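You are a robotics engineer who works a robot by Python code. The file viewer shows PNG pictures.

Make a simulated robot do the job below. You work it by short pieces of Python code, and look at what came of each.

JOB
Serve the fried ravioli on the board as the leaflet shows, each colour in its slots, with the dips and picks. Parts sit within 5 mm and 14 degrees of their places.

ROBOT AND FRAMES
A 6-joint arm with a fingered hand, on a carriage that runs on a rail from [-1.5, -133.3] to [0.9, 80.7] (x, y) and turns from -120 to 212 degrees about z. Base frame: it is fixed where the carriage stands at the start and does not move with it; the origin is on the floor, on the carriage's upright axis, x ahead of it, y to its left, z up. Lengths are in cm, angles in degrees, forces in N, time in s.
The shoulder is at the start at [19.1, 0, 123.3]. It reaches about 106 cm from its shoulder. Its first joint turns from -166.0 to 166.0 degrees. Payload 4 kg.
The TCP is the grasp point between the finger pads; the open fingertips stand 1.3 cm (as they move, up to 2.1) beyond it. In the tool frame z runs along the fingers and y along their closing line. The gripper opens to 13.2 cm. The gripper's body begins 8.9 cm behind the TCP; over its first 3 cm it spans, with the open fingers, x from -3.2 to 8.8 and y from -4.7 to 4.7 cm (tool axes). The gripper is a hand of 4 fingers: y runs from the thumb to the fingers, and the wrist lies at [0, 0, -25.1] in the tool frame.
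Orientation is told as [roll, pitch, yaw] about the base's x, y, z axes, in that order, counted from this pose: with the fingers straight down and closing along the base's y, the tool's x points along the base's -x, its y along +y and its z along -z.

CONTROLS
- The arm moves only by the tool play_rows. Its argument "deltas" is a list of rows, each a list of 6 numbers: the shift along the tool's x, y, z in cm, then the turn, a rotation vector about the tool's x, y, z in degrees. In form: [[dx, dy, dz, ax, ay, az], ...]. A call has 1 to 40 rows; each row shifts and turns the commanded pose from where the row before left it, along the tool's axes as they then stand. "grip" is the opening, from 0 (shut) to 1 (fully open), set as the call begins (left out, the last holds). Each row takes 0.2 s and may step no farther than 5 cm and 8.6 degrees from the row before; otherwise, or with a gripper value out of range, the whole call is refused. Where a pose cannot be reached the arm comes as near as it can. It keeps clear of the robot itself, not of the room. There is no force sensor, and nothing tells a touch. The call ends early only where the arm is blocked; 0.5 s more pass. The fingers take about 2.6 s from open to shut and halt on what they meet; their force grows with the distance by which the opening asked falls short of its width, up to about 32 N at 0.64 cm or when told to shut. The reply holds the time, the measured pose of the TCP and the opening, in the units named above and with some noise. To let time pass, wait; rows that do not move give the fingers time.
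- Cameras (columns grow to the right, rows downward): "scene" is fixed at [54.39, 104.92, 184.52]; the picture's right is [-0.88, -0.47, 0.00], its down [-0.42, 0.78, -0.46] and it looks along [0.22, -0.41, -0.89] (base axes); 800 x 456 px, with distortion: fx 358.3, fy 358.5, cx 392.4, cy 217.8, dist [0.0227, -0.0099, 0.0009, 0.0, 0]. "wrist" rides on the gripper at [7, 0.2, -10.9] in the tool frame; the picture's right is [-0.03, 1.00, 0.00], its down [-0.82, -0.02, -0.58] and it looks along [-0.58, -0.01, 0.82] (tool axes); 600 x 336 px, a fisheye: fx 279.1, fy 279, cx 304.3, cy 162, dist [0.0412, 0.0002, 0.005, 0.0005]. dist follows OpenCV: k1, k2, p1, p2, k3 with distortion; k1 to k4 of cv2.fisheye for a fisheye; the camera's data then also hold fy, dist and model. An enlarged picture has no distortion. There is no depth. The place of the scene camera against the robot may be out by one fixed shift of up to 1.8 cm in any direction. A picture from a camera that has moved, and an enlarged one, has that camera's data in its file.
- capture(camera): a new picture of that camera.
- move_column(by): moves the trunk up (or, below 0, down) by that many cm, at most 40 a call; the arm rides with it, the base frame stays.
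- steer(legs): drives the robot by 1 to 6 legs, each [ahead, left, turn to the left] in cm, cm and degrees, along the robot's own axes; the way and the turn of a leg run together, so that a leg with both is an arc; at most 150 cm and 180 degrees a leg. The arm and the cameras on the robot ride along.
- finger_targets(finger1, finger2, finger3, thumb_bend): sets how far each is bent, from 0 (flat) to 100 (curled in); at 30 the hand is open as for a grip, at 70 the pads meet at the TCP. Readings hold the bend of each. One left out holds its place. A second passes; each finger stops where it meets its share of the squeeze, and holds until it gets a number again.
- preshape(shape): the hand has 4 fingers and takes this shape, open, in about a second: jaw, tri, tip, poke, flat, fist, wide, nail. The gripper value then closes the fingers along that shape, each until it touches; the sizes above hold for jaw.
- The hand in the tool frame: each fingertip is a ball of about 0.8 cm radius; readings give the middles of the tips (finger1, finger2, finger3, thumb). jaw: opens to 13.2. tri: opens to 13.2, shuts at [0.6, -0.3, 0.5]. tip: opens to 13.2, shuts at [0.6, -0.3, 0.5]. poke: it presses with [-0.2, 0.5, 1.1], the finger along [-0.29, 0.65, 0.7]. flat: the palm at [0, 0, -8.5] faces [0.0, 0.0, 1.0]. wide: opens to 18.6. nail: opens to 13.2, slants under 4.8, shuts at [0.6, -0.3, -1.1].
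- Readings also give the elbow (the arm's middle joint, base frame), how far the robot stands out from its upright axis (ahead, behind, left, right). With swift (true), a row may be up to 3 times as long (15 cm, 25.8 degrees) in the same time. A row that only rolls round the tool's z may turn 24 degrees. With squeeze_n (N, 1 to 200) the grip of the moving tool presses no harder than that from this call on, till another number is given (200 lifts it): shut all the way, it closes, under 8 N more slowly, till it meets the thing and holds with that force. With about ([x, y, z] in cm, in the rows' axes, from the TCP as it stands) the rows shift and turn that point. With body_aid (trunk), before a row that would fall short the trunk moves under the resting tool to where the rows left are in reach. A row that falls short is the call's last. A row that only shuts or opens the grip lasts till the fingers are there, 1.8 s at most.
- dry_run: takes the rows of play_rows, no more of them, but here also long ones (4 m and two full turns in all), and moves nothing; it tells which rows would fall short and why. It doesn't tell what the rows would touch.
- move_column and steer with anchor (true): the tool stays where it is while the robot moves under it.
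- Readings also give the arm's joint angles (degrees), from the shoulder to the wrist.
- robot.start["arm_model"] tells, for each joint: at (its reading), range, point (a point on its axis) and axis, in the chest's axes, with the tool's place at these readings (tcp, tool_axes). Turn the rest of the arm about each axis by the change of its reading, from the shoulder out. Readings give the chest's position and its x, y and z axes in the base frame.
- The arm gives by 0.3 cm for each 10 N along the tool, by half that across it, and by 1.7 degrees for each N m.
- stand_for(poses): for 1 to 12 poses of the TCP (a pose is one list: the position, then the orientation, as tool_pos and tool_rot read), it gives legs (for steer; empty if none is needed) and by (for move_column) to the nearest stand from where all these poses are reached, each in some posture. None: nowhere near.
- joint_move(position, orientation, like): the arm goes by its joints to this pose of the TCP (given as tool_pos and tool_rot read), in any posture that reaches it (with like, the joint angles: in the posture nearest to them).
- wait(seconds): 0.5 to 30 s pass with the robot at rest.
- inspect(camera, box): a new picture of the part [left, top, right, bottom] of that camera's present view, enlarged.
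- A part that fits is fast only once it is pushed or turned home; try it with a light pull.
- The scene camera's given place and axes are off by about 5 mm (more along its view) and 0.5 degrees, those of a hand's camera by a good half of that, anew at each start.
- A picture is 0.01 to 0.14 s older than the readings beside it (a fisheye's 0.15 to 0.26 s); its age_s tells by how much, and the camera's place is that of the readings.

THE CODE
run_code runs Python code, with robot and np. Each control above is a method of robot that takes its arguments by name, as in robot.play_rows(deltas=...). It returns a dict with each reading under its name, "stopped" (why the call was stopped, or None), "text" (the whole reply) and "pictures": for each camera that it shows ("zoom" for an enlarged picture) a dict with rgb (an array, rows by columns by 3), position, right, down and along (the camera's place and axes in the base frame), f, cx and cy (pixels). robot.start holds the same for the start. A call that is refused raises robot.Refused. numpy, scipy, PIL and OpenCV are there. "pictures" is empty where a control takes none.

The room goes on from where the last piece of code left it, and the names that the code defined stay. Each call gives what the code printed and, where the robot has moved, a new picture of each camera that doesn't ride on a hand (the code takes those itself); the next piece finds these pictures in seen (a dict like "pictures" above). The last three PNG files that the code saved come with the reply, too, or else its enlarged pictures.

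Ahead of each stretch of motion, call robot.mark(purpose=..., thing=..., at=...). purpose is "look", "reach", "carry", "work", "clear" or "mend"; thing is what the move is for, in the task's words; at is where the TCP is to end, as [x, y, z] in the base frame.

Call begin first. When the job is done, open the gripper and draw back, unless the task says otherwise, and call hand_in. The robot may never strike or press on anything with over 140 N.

Request:
begin()

```text
The code runs in /workdir/runs/start0.
time: 0.0
tool_pos: [70.83, -8.3, 106.38]
tool_rot: [0.0, 0.0, 0.0]
opening: 13.17
shape: jaw
bend: [30.0, 30.0, 30.0, 30.0]
fingertips: [[1.79, 7.42, 0.56], [-1.85, 7.41, 0.45], [-1.79, -7.43, 0.55], [1.78, -7.3, 0.54]]
joint angles: [9.2, 30.9, 0.0, 109.1, 0.0, 40.1, -99.2]
elbow: [44.03, -4.12, 157.53]
trunk travel left (down, up): [-54.8, 8.1]
robot x, y, heading: [-0.05, 0.03, -0.1]
stands out: [76.4, 30.0, 103.8, 156.4]
chest position: [19.03, -0.06, 123.34]
chest axes: [[1.0, 0.0, 0.0], [0.0, 1.0, 0.0], [0.0, 0.0, 1.0]]
at 0 s; pictures: scene
```

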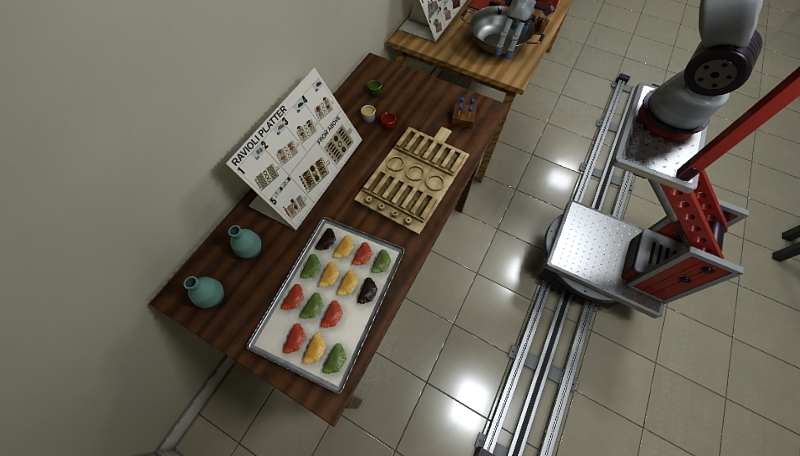

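```python
print(robot.start.keys())
for k,v in robot.start.items():
    if k not in('pictures','text'): print(k,v)
from PIL import Image
def save(p,name,scale=1):
    im=Image.fromarray(np.asarray(p['rgb']).astype(np.uint8))
    if scale!=1: im=im.resize((int(im.width*scale),int(im.height*scale)),Image.LANCZOS)
    im.save(name)
r=robot.inspect(camera='scene',box=[220,60,370,235])
p=r['pictures']['zoom']; print({k:v for k,v in p.items() if k!='rgb'},p['rgb'].shape)
save(p,'a.png')
r=robot.inspect(camera='scene',box=[345,70,495,240]);save(r['pictures']['zoom'],'b.png')
r=robot.inspect(camera='scene',box=[240,210,420,400]);save(r['pictures']['zoom'],'c.png')
```

```text
dict_keys(['stopped', 'text', 'time', 'tool_pos', 'tool_rot', 'opening', 'shape', 'bend', 'fingertips', 'joint angles', 'elbow', 'trunk travel left (down, up)', 'robot x, y, heading', 'stands out', 'chest position', 'chest axes', 'pictures', 'arm_model'])
stopped None
time 0.0
tool_pos [70.83, -8.3, 106.38]
tool_rot [0.0, 0.0, 0.0]
opening 13.17
shape jaw
bend [30.0, 30.0, 30.0, 30.0]
fingertips [[1.79, 7.42, 0.56], [-1.85, 7.41, 0.45], [-1.79, -7.43, 0.55], [1.78, -7.3, 0.54]]
joint angles [9.2, 30.9, 0.0, 109.1, 0.0, 40.1, -99.2]
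elbow [44.03, -4.12, 157.53]
trunk travel left (down, up) [-54.8, 8.1]
robot x, y, heading [-0.05, 0.03, -0.1]
stands out [76.4, 30.0, 103.8, 156.4]
chest position [19.03, -0.06, 123.34]
chest axes [[1.0, 0.0, 0.0], [0.0, 1.0, 0.0], [0.0, 0.0, 1.0]]
arm_model {'at': [9.2, 30.86, 0.0, 109.09, 0.0, 40.05, -99.2], 'range': [[-164.0, 164.0], [-84.0, 118.0], [0.0, 0.0], [2.0, 147.0], [-164.0, 164.0], [-115.0, 115.0], [-172.0, 172.0]], 'point': [[0.0, 0.0, -16.25], [0.0, 0.0, 0.0], [6.44, -1.04, 10.92], [24.87, -4.03, 34.34], [35.53, -5.76, 27.71], [51.77, -8.39, 8.13], [51.77, -8.39, 1.13]], 'axis': [[0.0, 0.0, -1.0], [0.1599, 0.9871, 0.0], [0.0, 0.0, 0.0], [0.1599, 0.9871, 0.0], [0.6352, -0.1029, -0.7655], [0.1598, 0.9871, -0.0001], [-0.0001, 0.0, -1.0]], 'slides': [False, False, False, False, False, False, False], 'tcp': [51.77, -8.39, -17.0], 'tool_axes': [[-1.0, -0.0001, 0.0001], [-0.0001, 1.0, 0.0], [-0.0001, 0.0, -1.0]]}
{'position': array([ 54.39, 104.92, 184.52]), 'right': array([-0.8825, -0.4704,  0.    ]), 'down': array([-0.4172,  0.7827, -0.4618]), 'along': array([ 0.2172, -0.4075, -0.887 ]), 'f': 933.3, 'cx': 652.5, 'cy': 409.6, 'age_s': 0.042} (454, 800, 3)
at 0 s; pictures: a.png, b.png, c.png
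```

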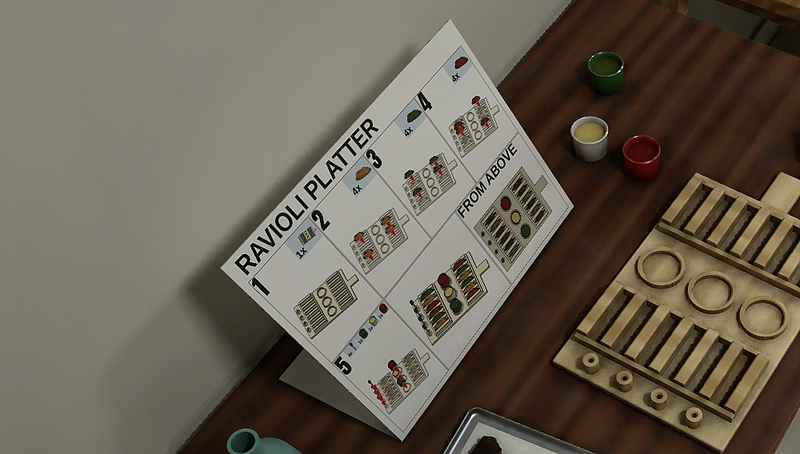

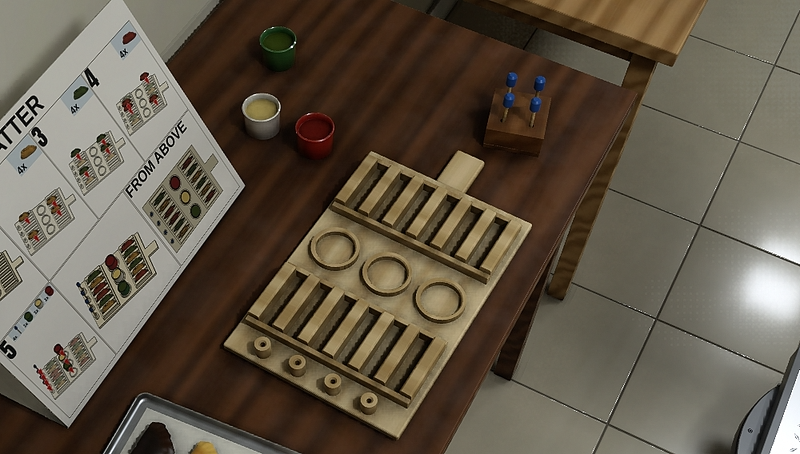

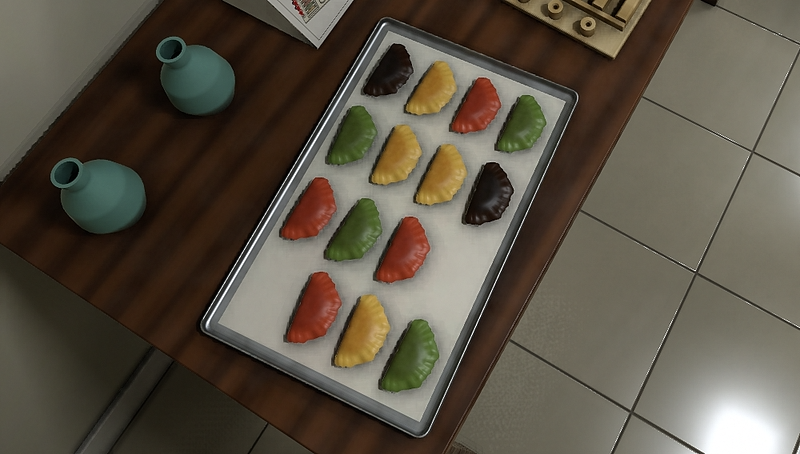

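```python
import cv2
S=robot.start['pictures']['scene']; print({k:v for k,v in S.items() if k!='rgb'})
def ray(p,u,v):
    u=np.atleast_1d(np.asarray(u,float));v=np.atleast_1d(np.asarray(v,float))
    fx=p['f'];fy=p.get('fy',fx)
    K=np.array([[fx,0,p['cx']],[0,fy,p['cy']],[0,0,1.]])
    pts=np.stack([u,v],-1).reshape(-1,1,2)
    if p.get('dist') is None: n=np.stack([(u-p['cx'])/fx,(v-p['cy'])/fy],-1)
    elif 'fish' in str(p.get('model')): n=cv2.fisheye.undistortPoints(pts,K,np.array(p['dist'],float)).reshape(-1,2)
    else: n=cv2.undistortPoints(pts,K,np.array(p['dist'],float)).reshape(-1,2)
    d=n[:,:1]*np.array(p['right'])+n[:,1:]*np.array(p['down'])+np.array(p['along'])
    return d/np.linalg.norm(d,axis=1,keepdims=True)
def proj(p,P):
    P=np.asarray(P,float).reshape(-1,3)-np.array(p['position'])
    R=np.stack([p['right'],p['down'],p['along']])
    c=np.linalg.solve(R.T,P.T).T
    fx=p['f'];fy=p.get('fy',fx)
    x=c[:,0]/c[:,2];y=c[:,1]/c[:,2]
    if p.get('dist') is not None:
        k=list(p['dist'])
        if 'fish' in str(p.get('model')):
            r=np.hypot(c[:,0],c[:,1])+1e-12;th=np.arctan2(r,c[:,2])
            td=th*(1+k[0]*th**2+k[1]*th**4+k[2]*th**6+k[3]*th**8)
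            x=td*c[:,0]/r;y=td*c[:,1]/r
        else:
            r2=x*x+y*y;q=1+k[0]*r2+k[1]*r2**2+k[4]*r2**3
            x,y=x*q+2*k[2]*x*y+k[3]*(r2+2*x*x), y*q+k[2]*(r2+2*y*y)+2*k[3]*x*y
    return np.stack([fx*x+p['cx'],fy*y+p['cy']],-1)
def onz(p,u,v,z):
    d=ray(p,u,v);o=np.array(p['position'])
    return o+d*((z-o[2])/d[:,2:3])
def zoom(cam,box): return robot.inspect(camera=cam,box=box)['pictures']['zoom']
z0=zoom('scene',[220,60,370,235])
cs=[(221,267),(450,18),(574,206),(402,441)]
D=ray(z0,[c[0] for c in cs],[c[1] for c in cs])
Z=[zoom('scene',b) for b in ([220,60,353,136],[240,60,373,136],[220,110,353,186],[240,110,373,186],[230,160,363,236])]
W,H=1680,1188
out=np.zeros((H,W,3));wt=np.zeros((H,W,1))
for z in Z:
    uv=proj(z,np.array(z['position'])+D*100).astype(np.float32)
    M=cv2.getPerspectiveTransform(uv,np.float32([[0,0],[W,0],[W,H],[0,H]]))
    im=cv2.warpPerspective(z['rgb'].astype(np.float32),M,(W,H),flags=cv2.INTER_CUBIC)
    m=cv2.warpPerspective(np.ones(z['rgb'].shape[:2],np.float32),M,(W,H))[...,None]>0.999
    out+=im*m;wt+=m
    print(z['f'],z['rgb'].shape)
out=np.clip(out/np.maximum(wt,1)*1.3,0,255).astype(np.uint8)
Image.fromarray(out).save('a.png')
```

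```text
{'position': array([ 54.39, 104.92, 184.52]), 'right': array([-0.8825, -0.4704,  0.    ]), 'down': array([-0.4172,  0.7827, -0.4618]), 'along': array([ 0.2172, -0.4075, -0.887 ]), 'f': 358.3, 'cx': 392.4, 'cy': 217.8, 'fy': 358.5, 'dist': array([ 0.0227, -0.0099,  0.0009,  0.    ,  0.    ]), 'model': 'radial', 'age_s': 0.042}
2145.5 (454, 800, 3)
2147.8 (454, 800, 3)
2145.5 (454, 800, 3)
2143.1 (454, 800, 3)
2143.1 (454, 800, 3)
at 0 s; pictures: a.png
```

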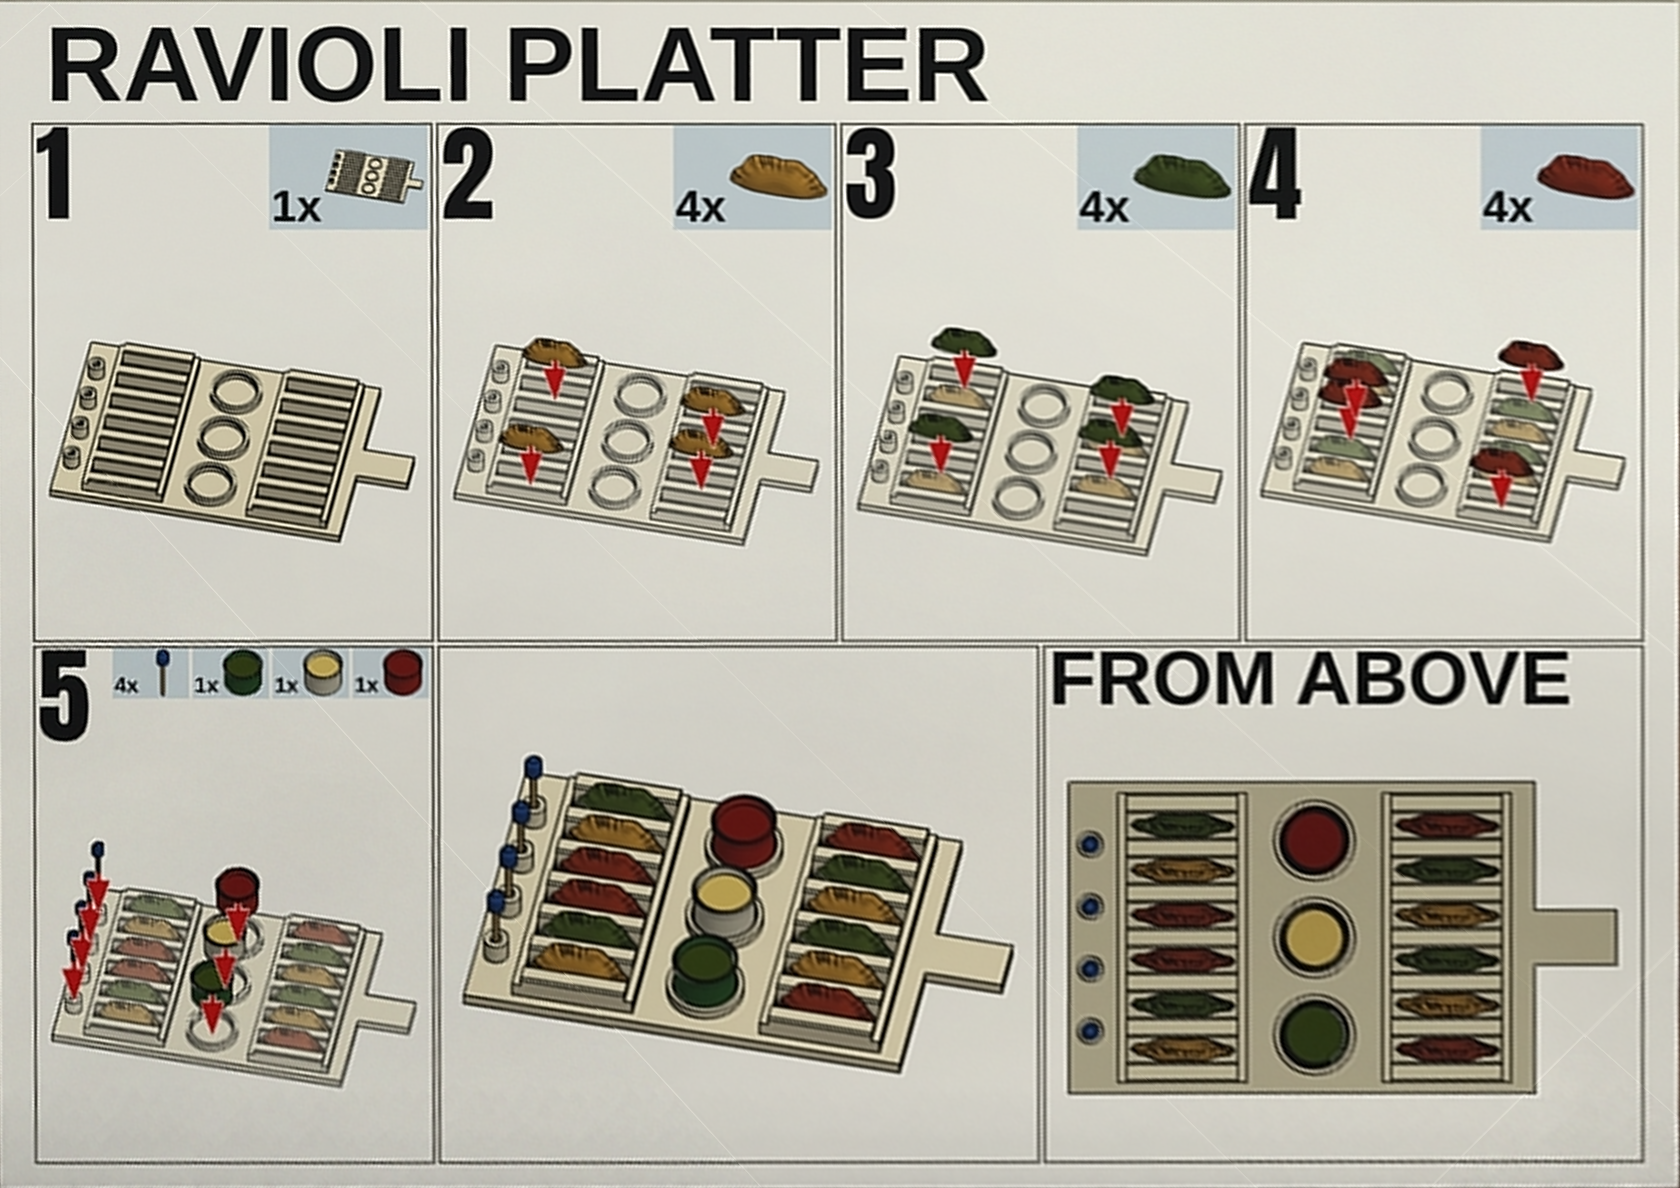

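```python
LEAF=out
save(zoom('scene',[270,220,403,296]),'a.png',1.6)
save(zoom('scene',[255,300,388,376]),'b.png',1.6)
r=robot.capture(camera='wrist');w0=r['pictures']['wrist'];save(w0,'c.png',2)
print({k:v for k,v in w0.items() if k!='rgb'})
```

```text
{'position': array([ 63.85,  -8.22, 117.03]), 'right': array([2.670e-02, 9.997e-01, 1.000e-04]), 'down': array([ 0.8164, -0.0219,  0.577 ]), 'along': array([ 0.5768, -0.0153, -0.8168]), 'f': 279.1, 'cx': 304.3, 'cy': 162.0, 'fy': 279.0, 'dist': array([0.0412, 0.0002, 0.005 , 0.0005]), 'model': 'fisheye', 'age_s': 0.212}
at 0 s; pictures: a.png, b.png, c.png
```

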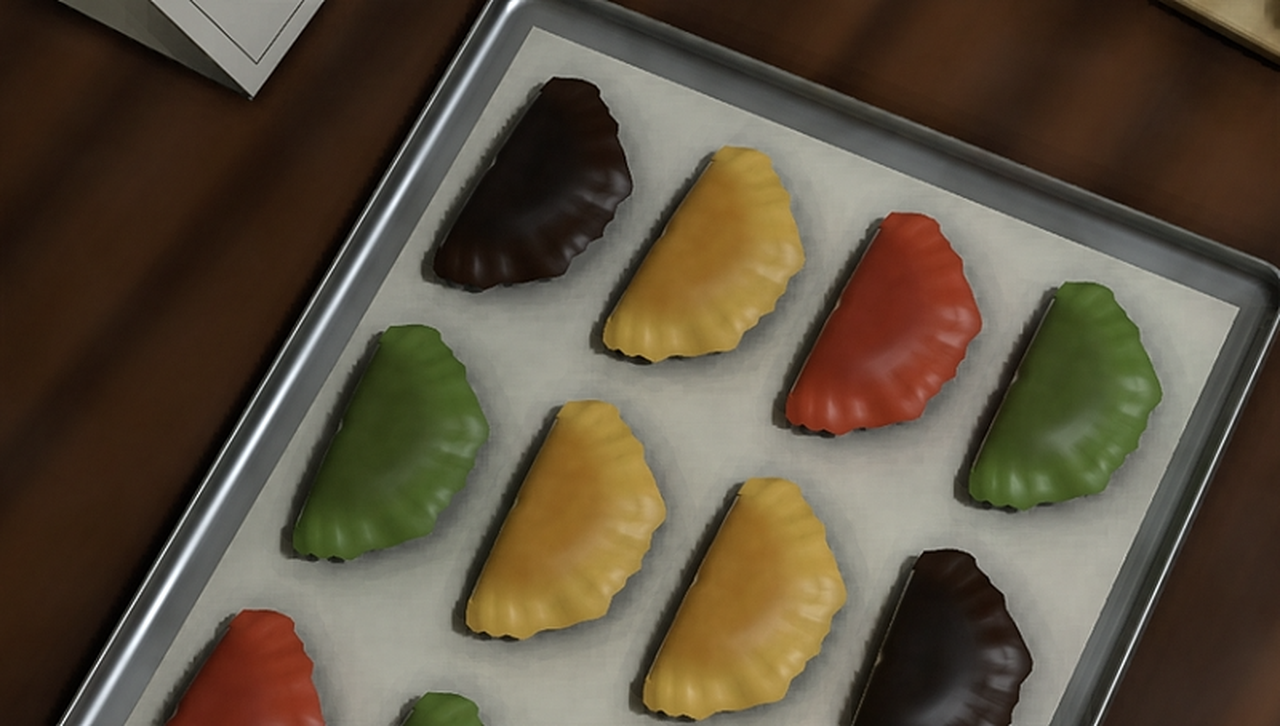

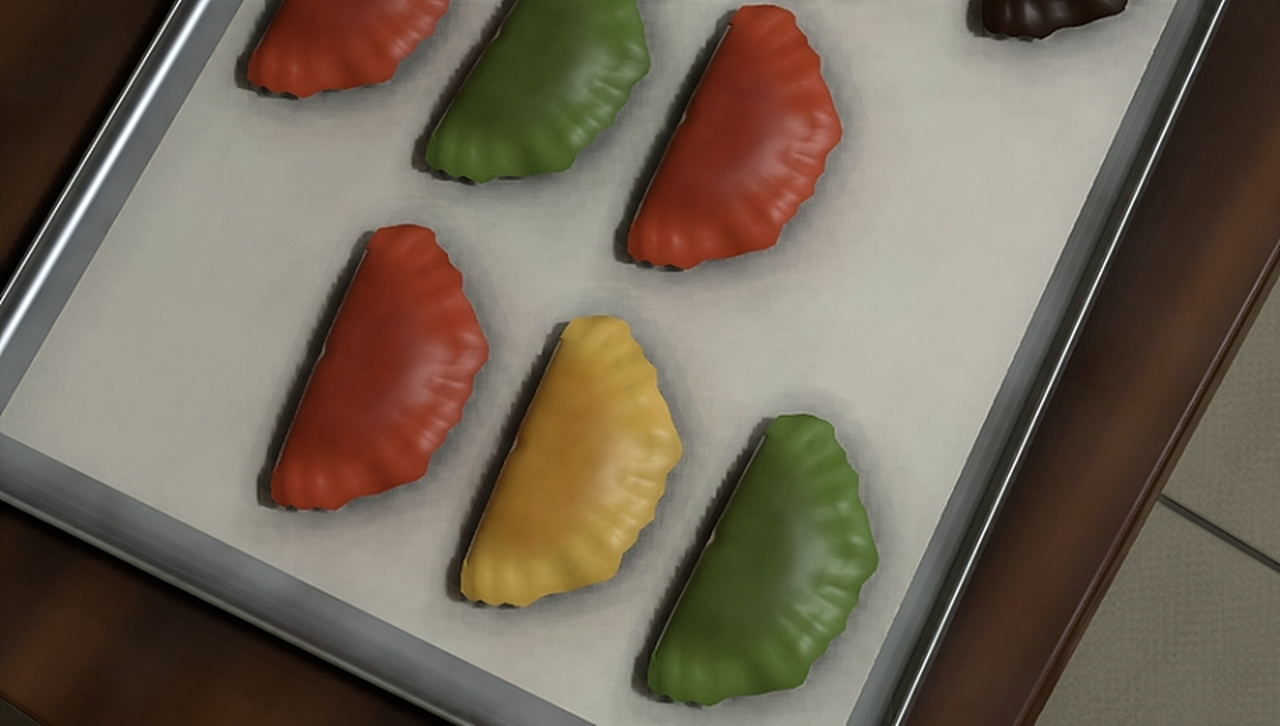

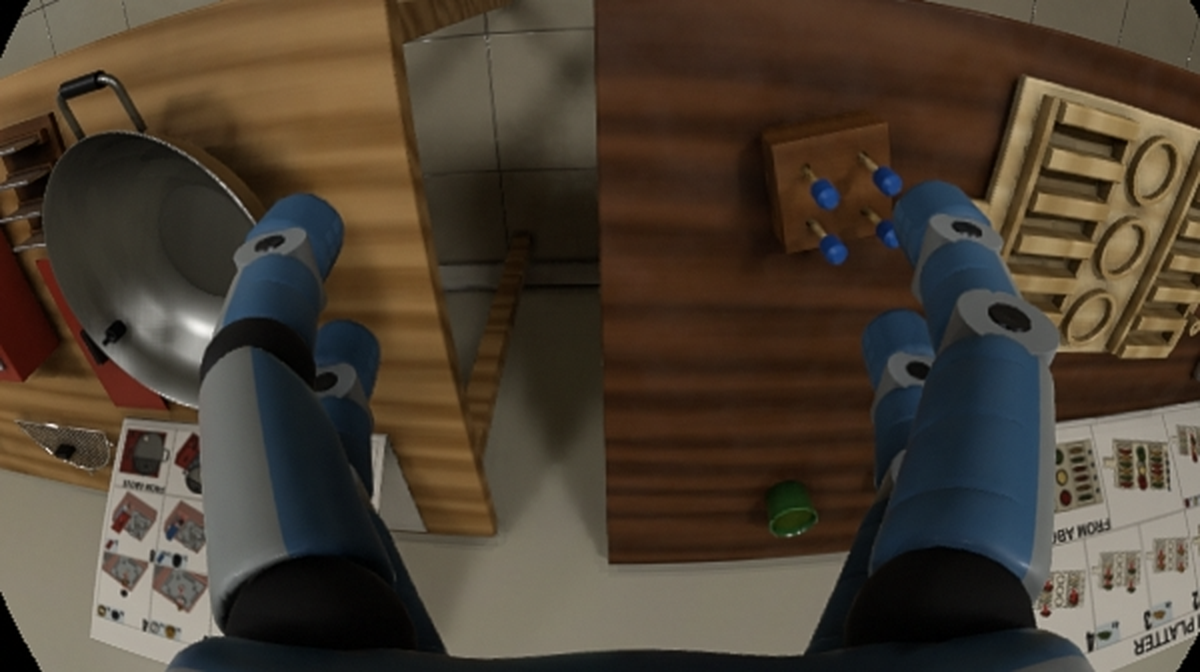

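```python
zb1=zoom('scene',[350,115,483,191]);zb2=zoom('scene',[340,162,473,238]);zb3=zoom('scene',[355,70,488,146])
save(zb1,'a.png',2);save(zb2,'b.png',2);save(zb3,'c.png',2)
```

```text
at 0 s; pictures: a.png, b.png, c.png
```

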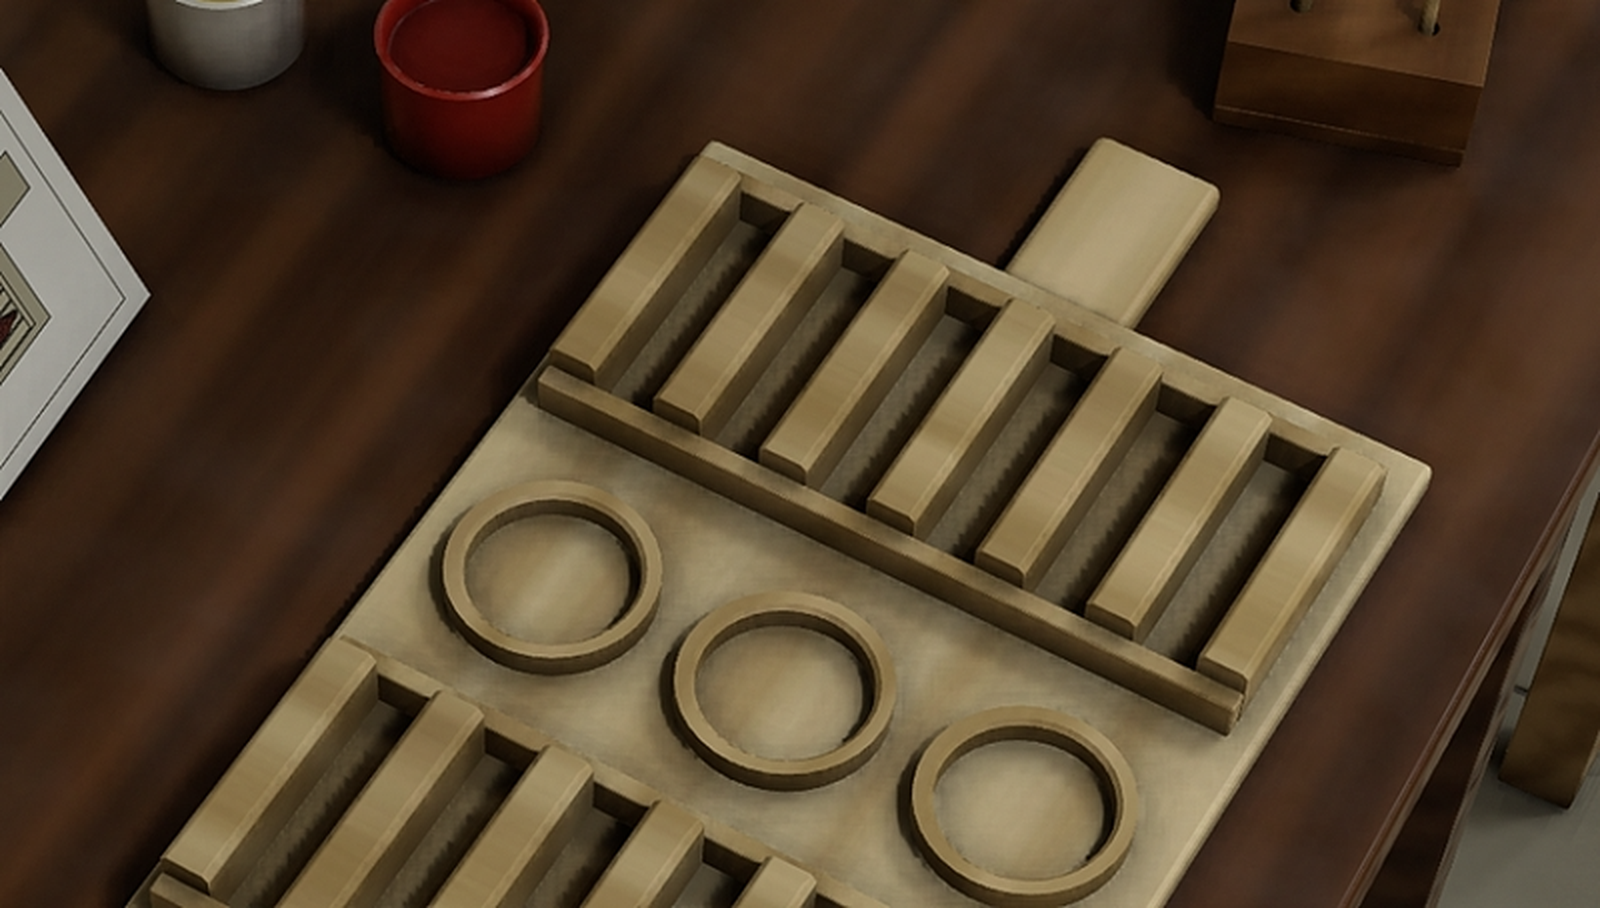

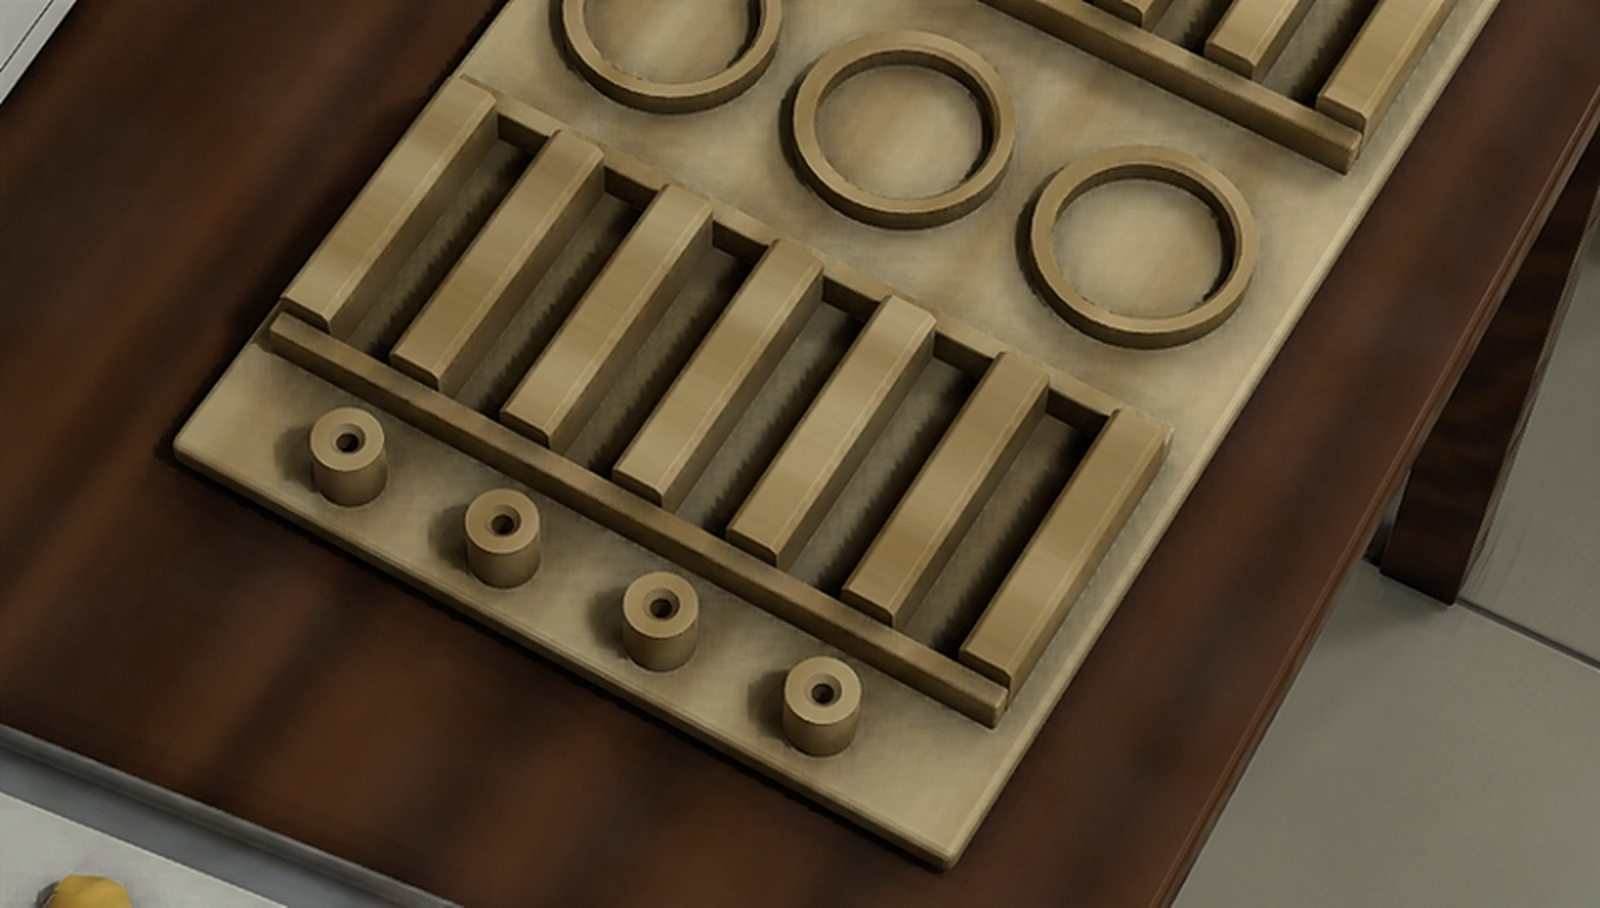

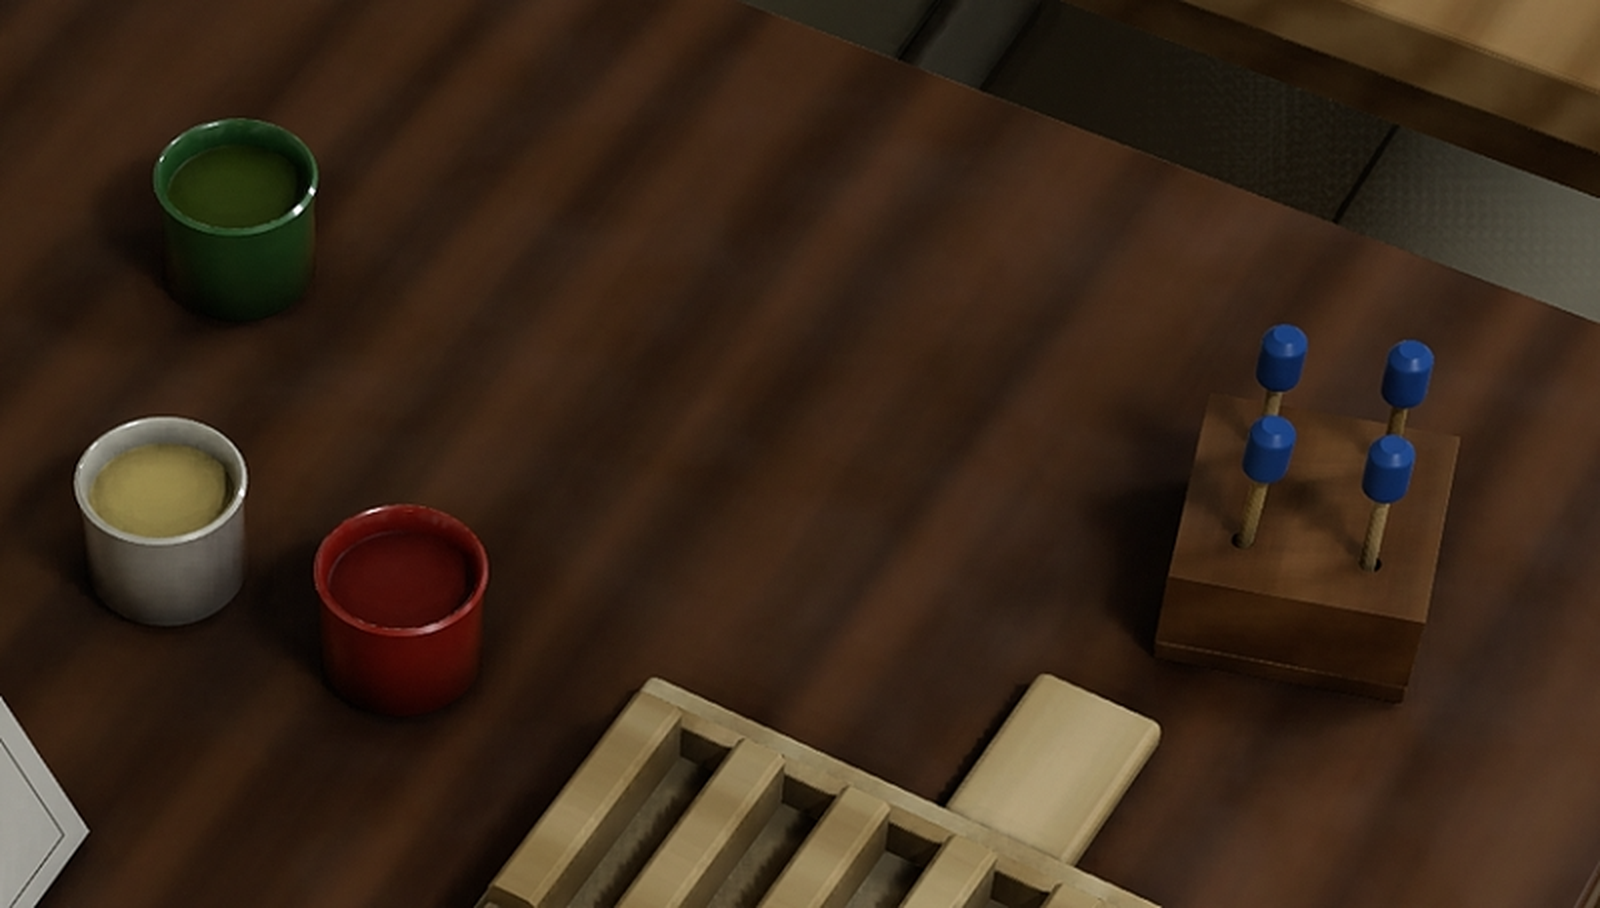

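```python
wz1=zoom('wrist',[460,25,600,190]);wz2=zoom('wrist',[360,50,480,140]);wz3=zoom('wrist',[290,220,440,300])
save(wz1,'a.png',2);save(wz2,'b.png',2);save(wz3,'c.png',2)
for z in (wz1,wz2,wz3): print({k:v for k,v in z.items() if k!='rgb'},z['rgb'].shape)
```

```text
{'position': array([ 63.85,  -8.22, 117.03]), 'right': array([2.670e-02, 9.997e-01, 1.000e-04]), 'down': array([ 0.8164, -0.0219,  0.577 ]), 'along': array([ 0.5768, -0.0153, -0.8168]), 'f': 511.8, 'cx': -315.5, 'cy': 473.0, 'age_s': 0.212} (600, 600, 3)
{'position': array([ 63.85,  -8.22, 117.03]), 'right': array([2.670e-02, 9.997e-01, 1.000e-04]), 'down': array([ 0.8164, -0.0219,  0.577 ]), 'along': array([ 0.5768, -0.0153, -0.8168]), 'f': 1086.6, 'cx': -220.1, 'cy': 604.7, 'age_s': 0.212} (600, 600, 3)
{'position': array([ 63.85,  -8.22, 117.03]), 'right': array([2.670e-02, 9.997e-01, 1.000e-04]), 'down': array([ 0.8164, -0.0219,  0.577 ]), 'along': array([ 0.5768, -0.0153, -0.8168]), 'f': 964.1, 'cx': 53.2, 'cy': -79.9, 'age_s': 0.212} (600, 600, 3)
at 0 s; pictures: a.png, b.png, c.png
```

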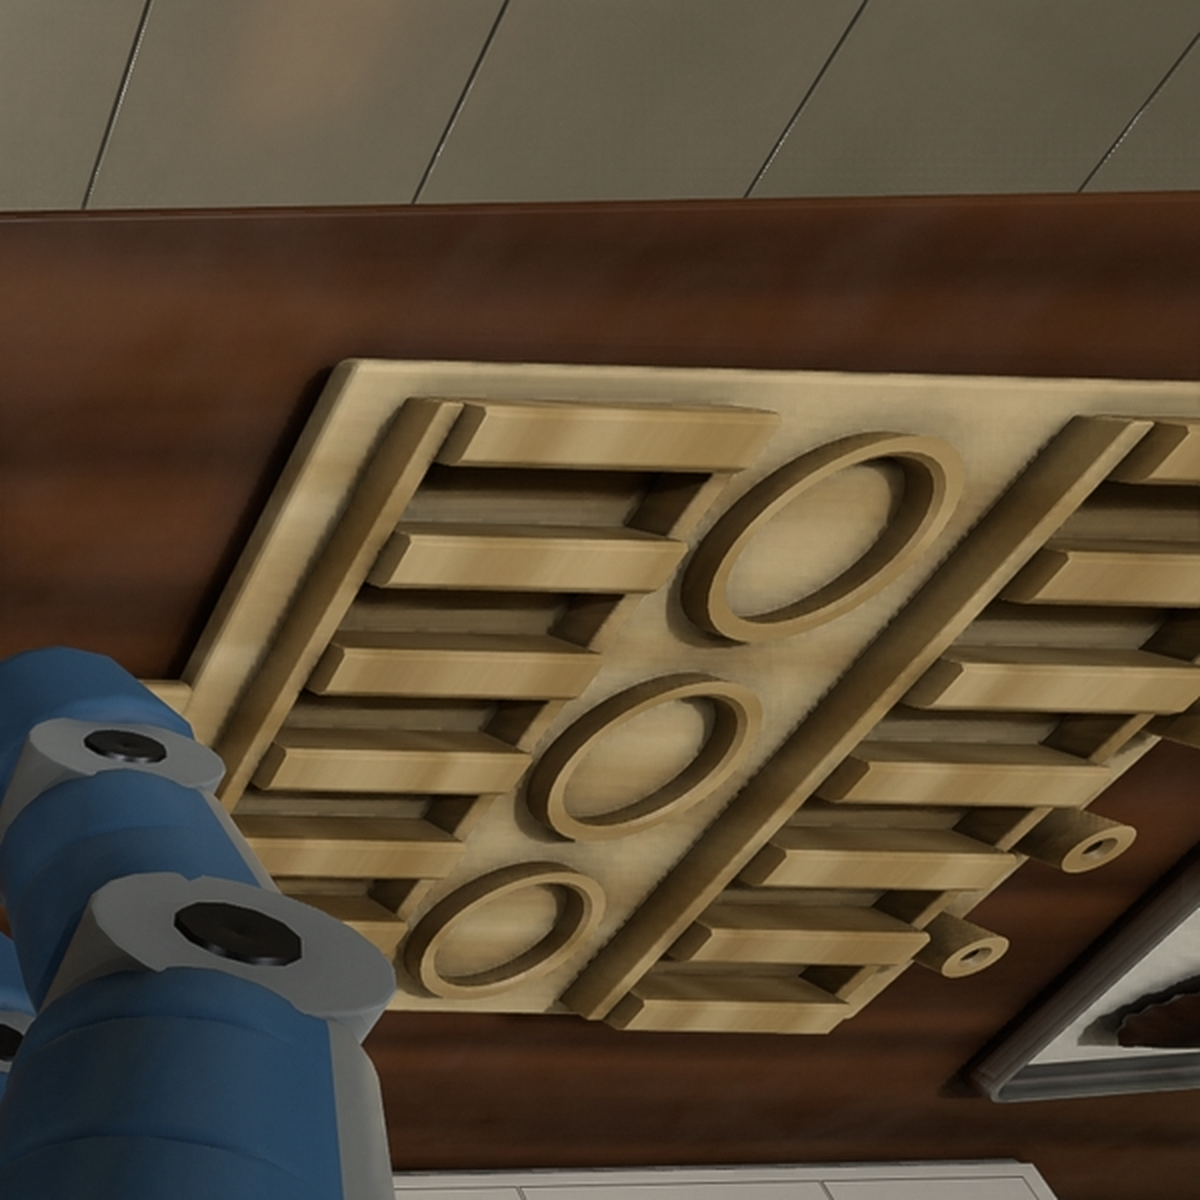

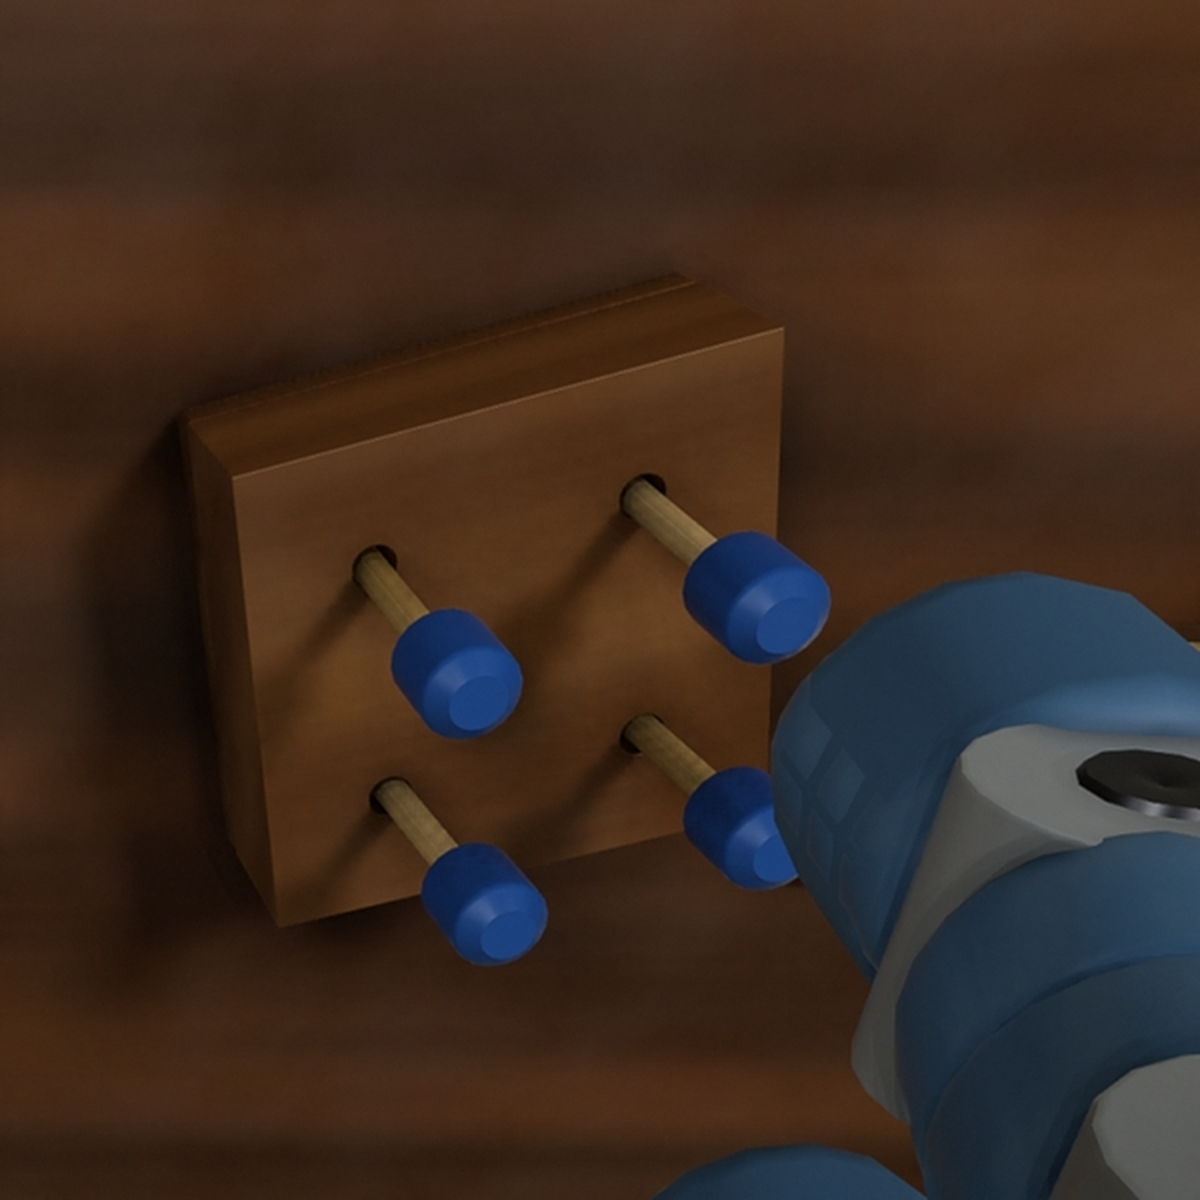

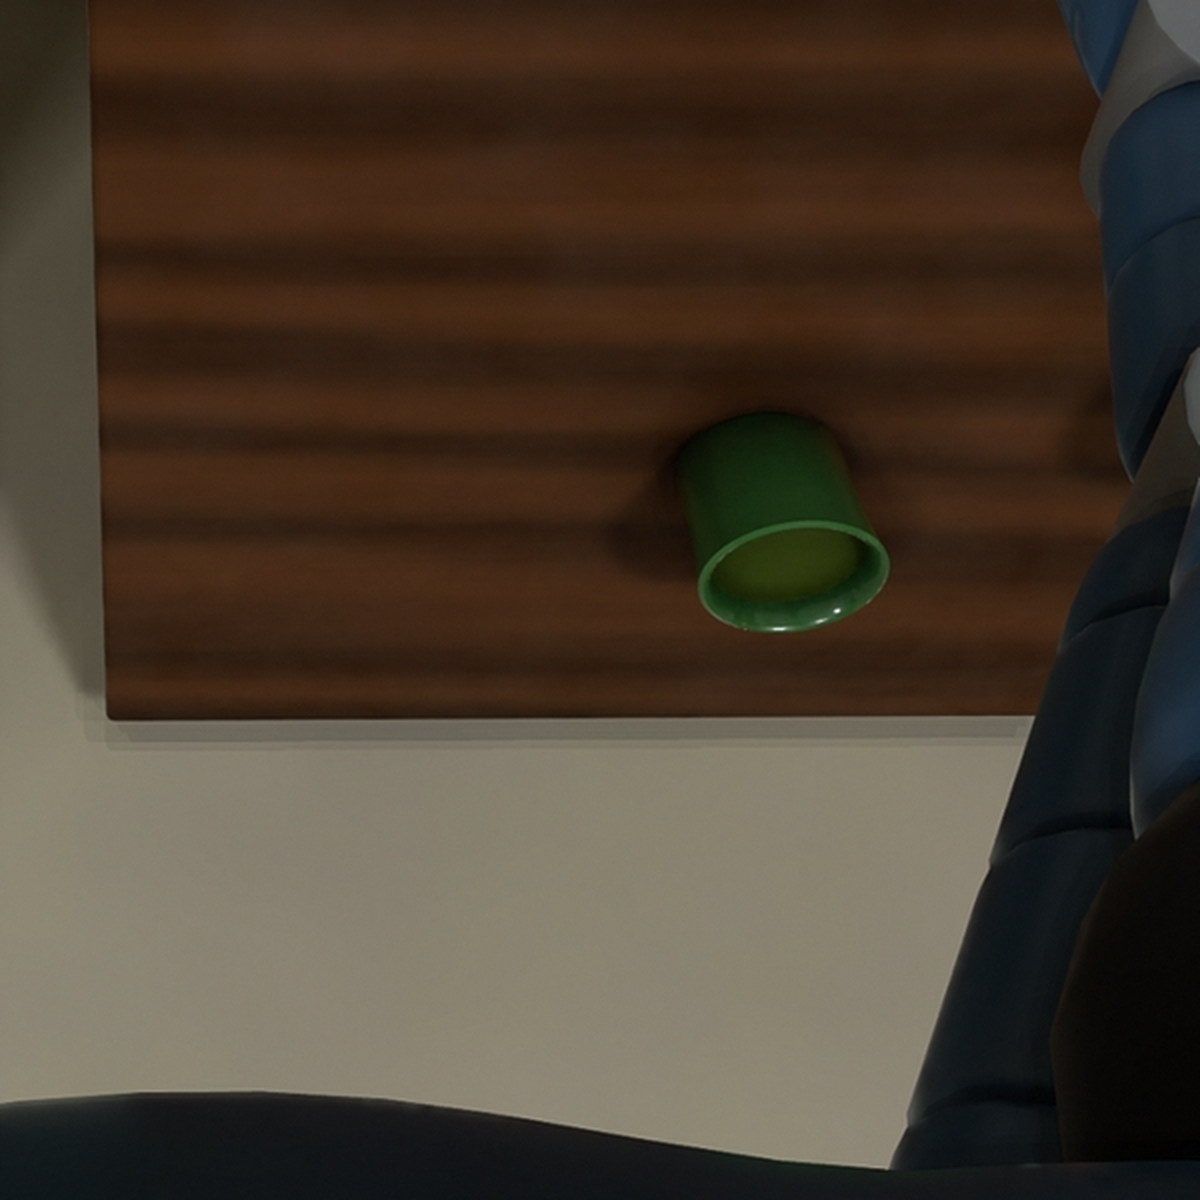

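```python
np.set_printoptions(precision=2,suppress=True,linewidth=160)
def tri(obs):
    A=np.zeros((3,3));b=np.zeros(3);L=[]
    for p,u,v in obs:
        d=ray(p,u,v)[0];o=np.array(p['position']);M=np.eye(3)-np.outer(d,d);A+=M;b+=M@o;L.append((o,M))
    X=np.linalg.solve(A,b)
    return X,[round(float(np.linalg.norm(M@(X-o))),2) for o,M in L]
def h(u,v,s=2): return ((u+.5)/s-.5,(v+.5)/s-.5)
pairs={
'pickA':((zb3,1410,349),(wz2,479,704)),
'pickB':((zb3,1392,444),(wz2,786,626)),
'pickC':((zb3,1285,334),(wz2,508,933)),
'blk1':((zb3,1460,437),(wz2,233,477)),
'blk2':((zb3,1424,623),(wz2,784,327)),
'blk3':((zb3,1212,394),(wz2,279,926)),
'blk2b':((zb3,1404,702),(wz2,678,273)),
'green':((zb3,236,177),(wz3,793,576)),
'ringN':((zb1,1025,799),(wz1,835,545)),
'ringM':((zb1,785,683),(wz1,655,761)),
'ringF':((zb1,553,569),(wz1,512,934)),
'post4':((zb2,347,433),(wz1,976,957)),
'post3':((zb2,502,516),(wz1,1099,848)),
'corner':((zb1,1430,468),(wz1,353,362)),
}
for k,v in pairs.items():
    print(k,*tri([(p,*h(u,w)) for p,u,w in v]))
```

```text
pickA [75.4   4.11 88.59] [0.33, 0.33]
pickB [74.4   7.99 88.58] [0.33, 0.33]
pickC [78.97  5.3  88.59] [0.31, 0.31]
blk1 [73.68  1.73 83.66] [0.37, 0.37]
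blk2 [71.76  9.44 83.63] [0.35, 0.35]
blk3 [81.31  3.68 83.71] [0.39, 0.39]
blk2b [71.73  9.39 80.07] [0.39, 0.39]
green [113.02  10.13  84.05] [0.27, 0.27]
ringN [73.34 39.   82.41] [0.29, 0.29]
ringM [81.04 38.58 82.33] [0.21, 0.21]
ringF [88.79 38.12 82.3 ] [0.18, 0.18]
post4 [89.53 55.77 83.59] [0.15, 0.15]
post3 [84.54 56.05 83.54] [0.15, 0.15]
corner [67.84 21.77 81.1 ] [0.28, 0.28]
at 0 s; pictures: none, as the robot has not moved
```

```python
def ortho(ps,x0,x1,y0,y1,z,s=25):
    # picture: up = +x, left = +y
    W=int((y1-y0)*s);H=int((x1-x0)*s)
    X,Y=np.meshgrid(x1-(np.arange(H)+.5)/s,y1-(np.arange(W)+.5)/s,indexing='ij')
    P=np.stack([X,Y,np.full_like(X,z)],-1).reshape(-1,3)
    out=np.zeros((H,W,3));wt=np.zeros((H,W,1))
    for p in ps:
        uv=proj(p,P).reshape(H,W,2).astype(np.float32)
        im=cv2.remap(p['rgb'].astype(np.float32),uv[...,0],uv[...,1],cv2.INTER_CUBIC)
        hh,ww=p['rgb'].shape[:2]
        m=((uv[...,0]>1)&(uv[...,0]<ww-2)&(uv[...,1]>1)&(uv[...,1]<hh-2))[...,None]
        out+=im*m;wt+=m
    return np.clip(out/np.maximum(wt,1),0,255).astype(np.uint8)
def grid(im,x0,x1,y0,y1,s,step=5):
    im=im.copy()
    for x in np.arange(np.ceil(x0/step)*step,x1,step):
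        r=int((x1-x)*s);cv2.line(im,(0,r),(im.shape[1],r),(0,255,255),1);cv2.putText(im,'%g'%x,(2,r-2),0,.5,(0,255,255),1)
    for y in np.arange(np.ceil(y0/step)*step,y1,step):
        c=int((y1-y)*s);cv2.line(im,(c,0),(c,im.shape[0]),(0,255,255),1);cv2.putText(im,'%g'%y,(c+2,12),0,.5,(0,255,255),1)
    return im
TZ=[zoom('scene',[a,b,a+133,b+76]) for a in (240,290) for b in (210,250,290,330)]
im=ortho(TZ,62,100,58,110,81.2,28);Image.fromarray(grid(im,62,100,58,110,28)).save('a.png')
BZ=[zb1,zb2,zb3]
im=ortho(BZ,64,98,12,62,83.2,30);Image.fromarray(grid(im,64,98,12,62,30)).save('b.png')
im=ortho([S],50,135,-20,125,80,10);Image.fromarray(grid(im,50,135,-20,125,10,10)).save('c.png')
```

```text
at 0 s; pictures: a.png, b.png, c.png
```

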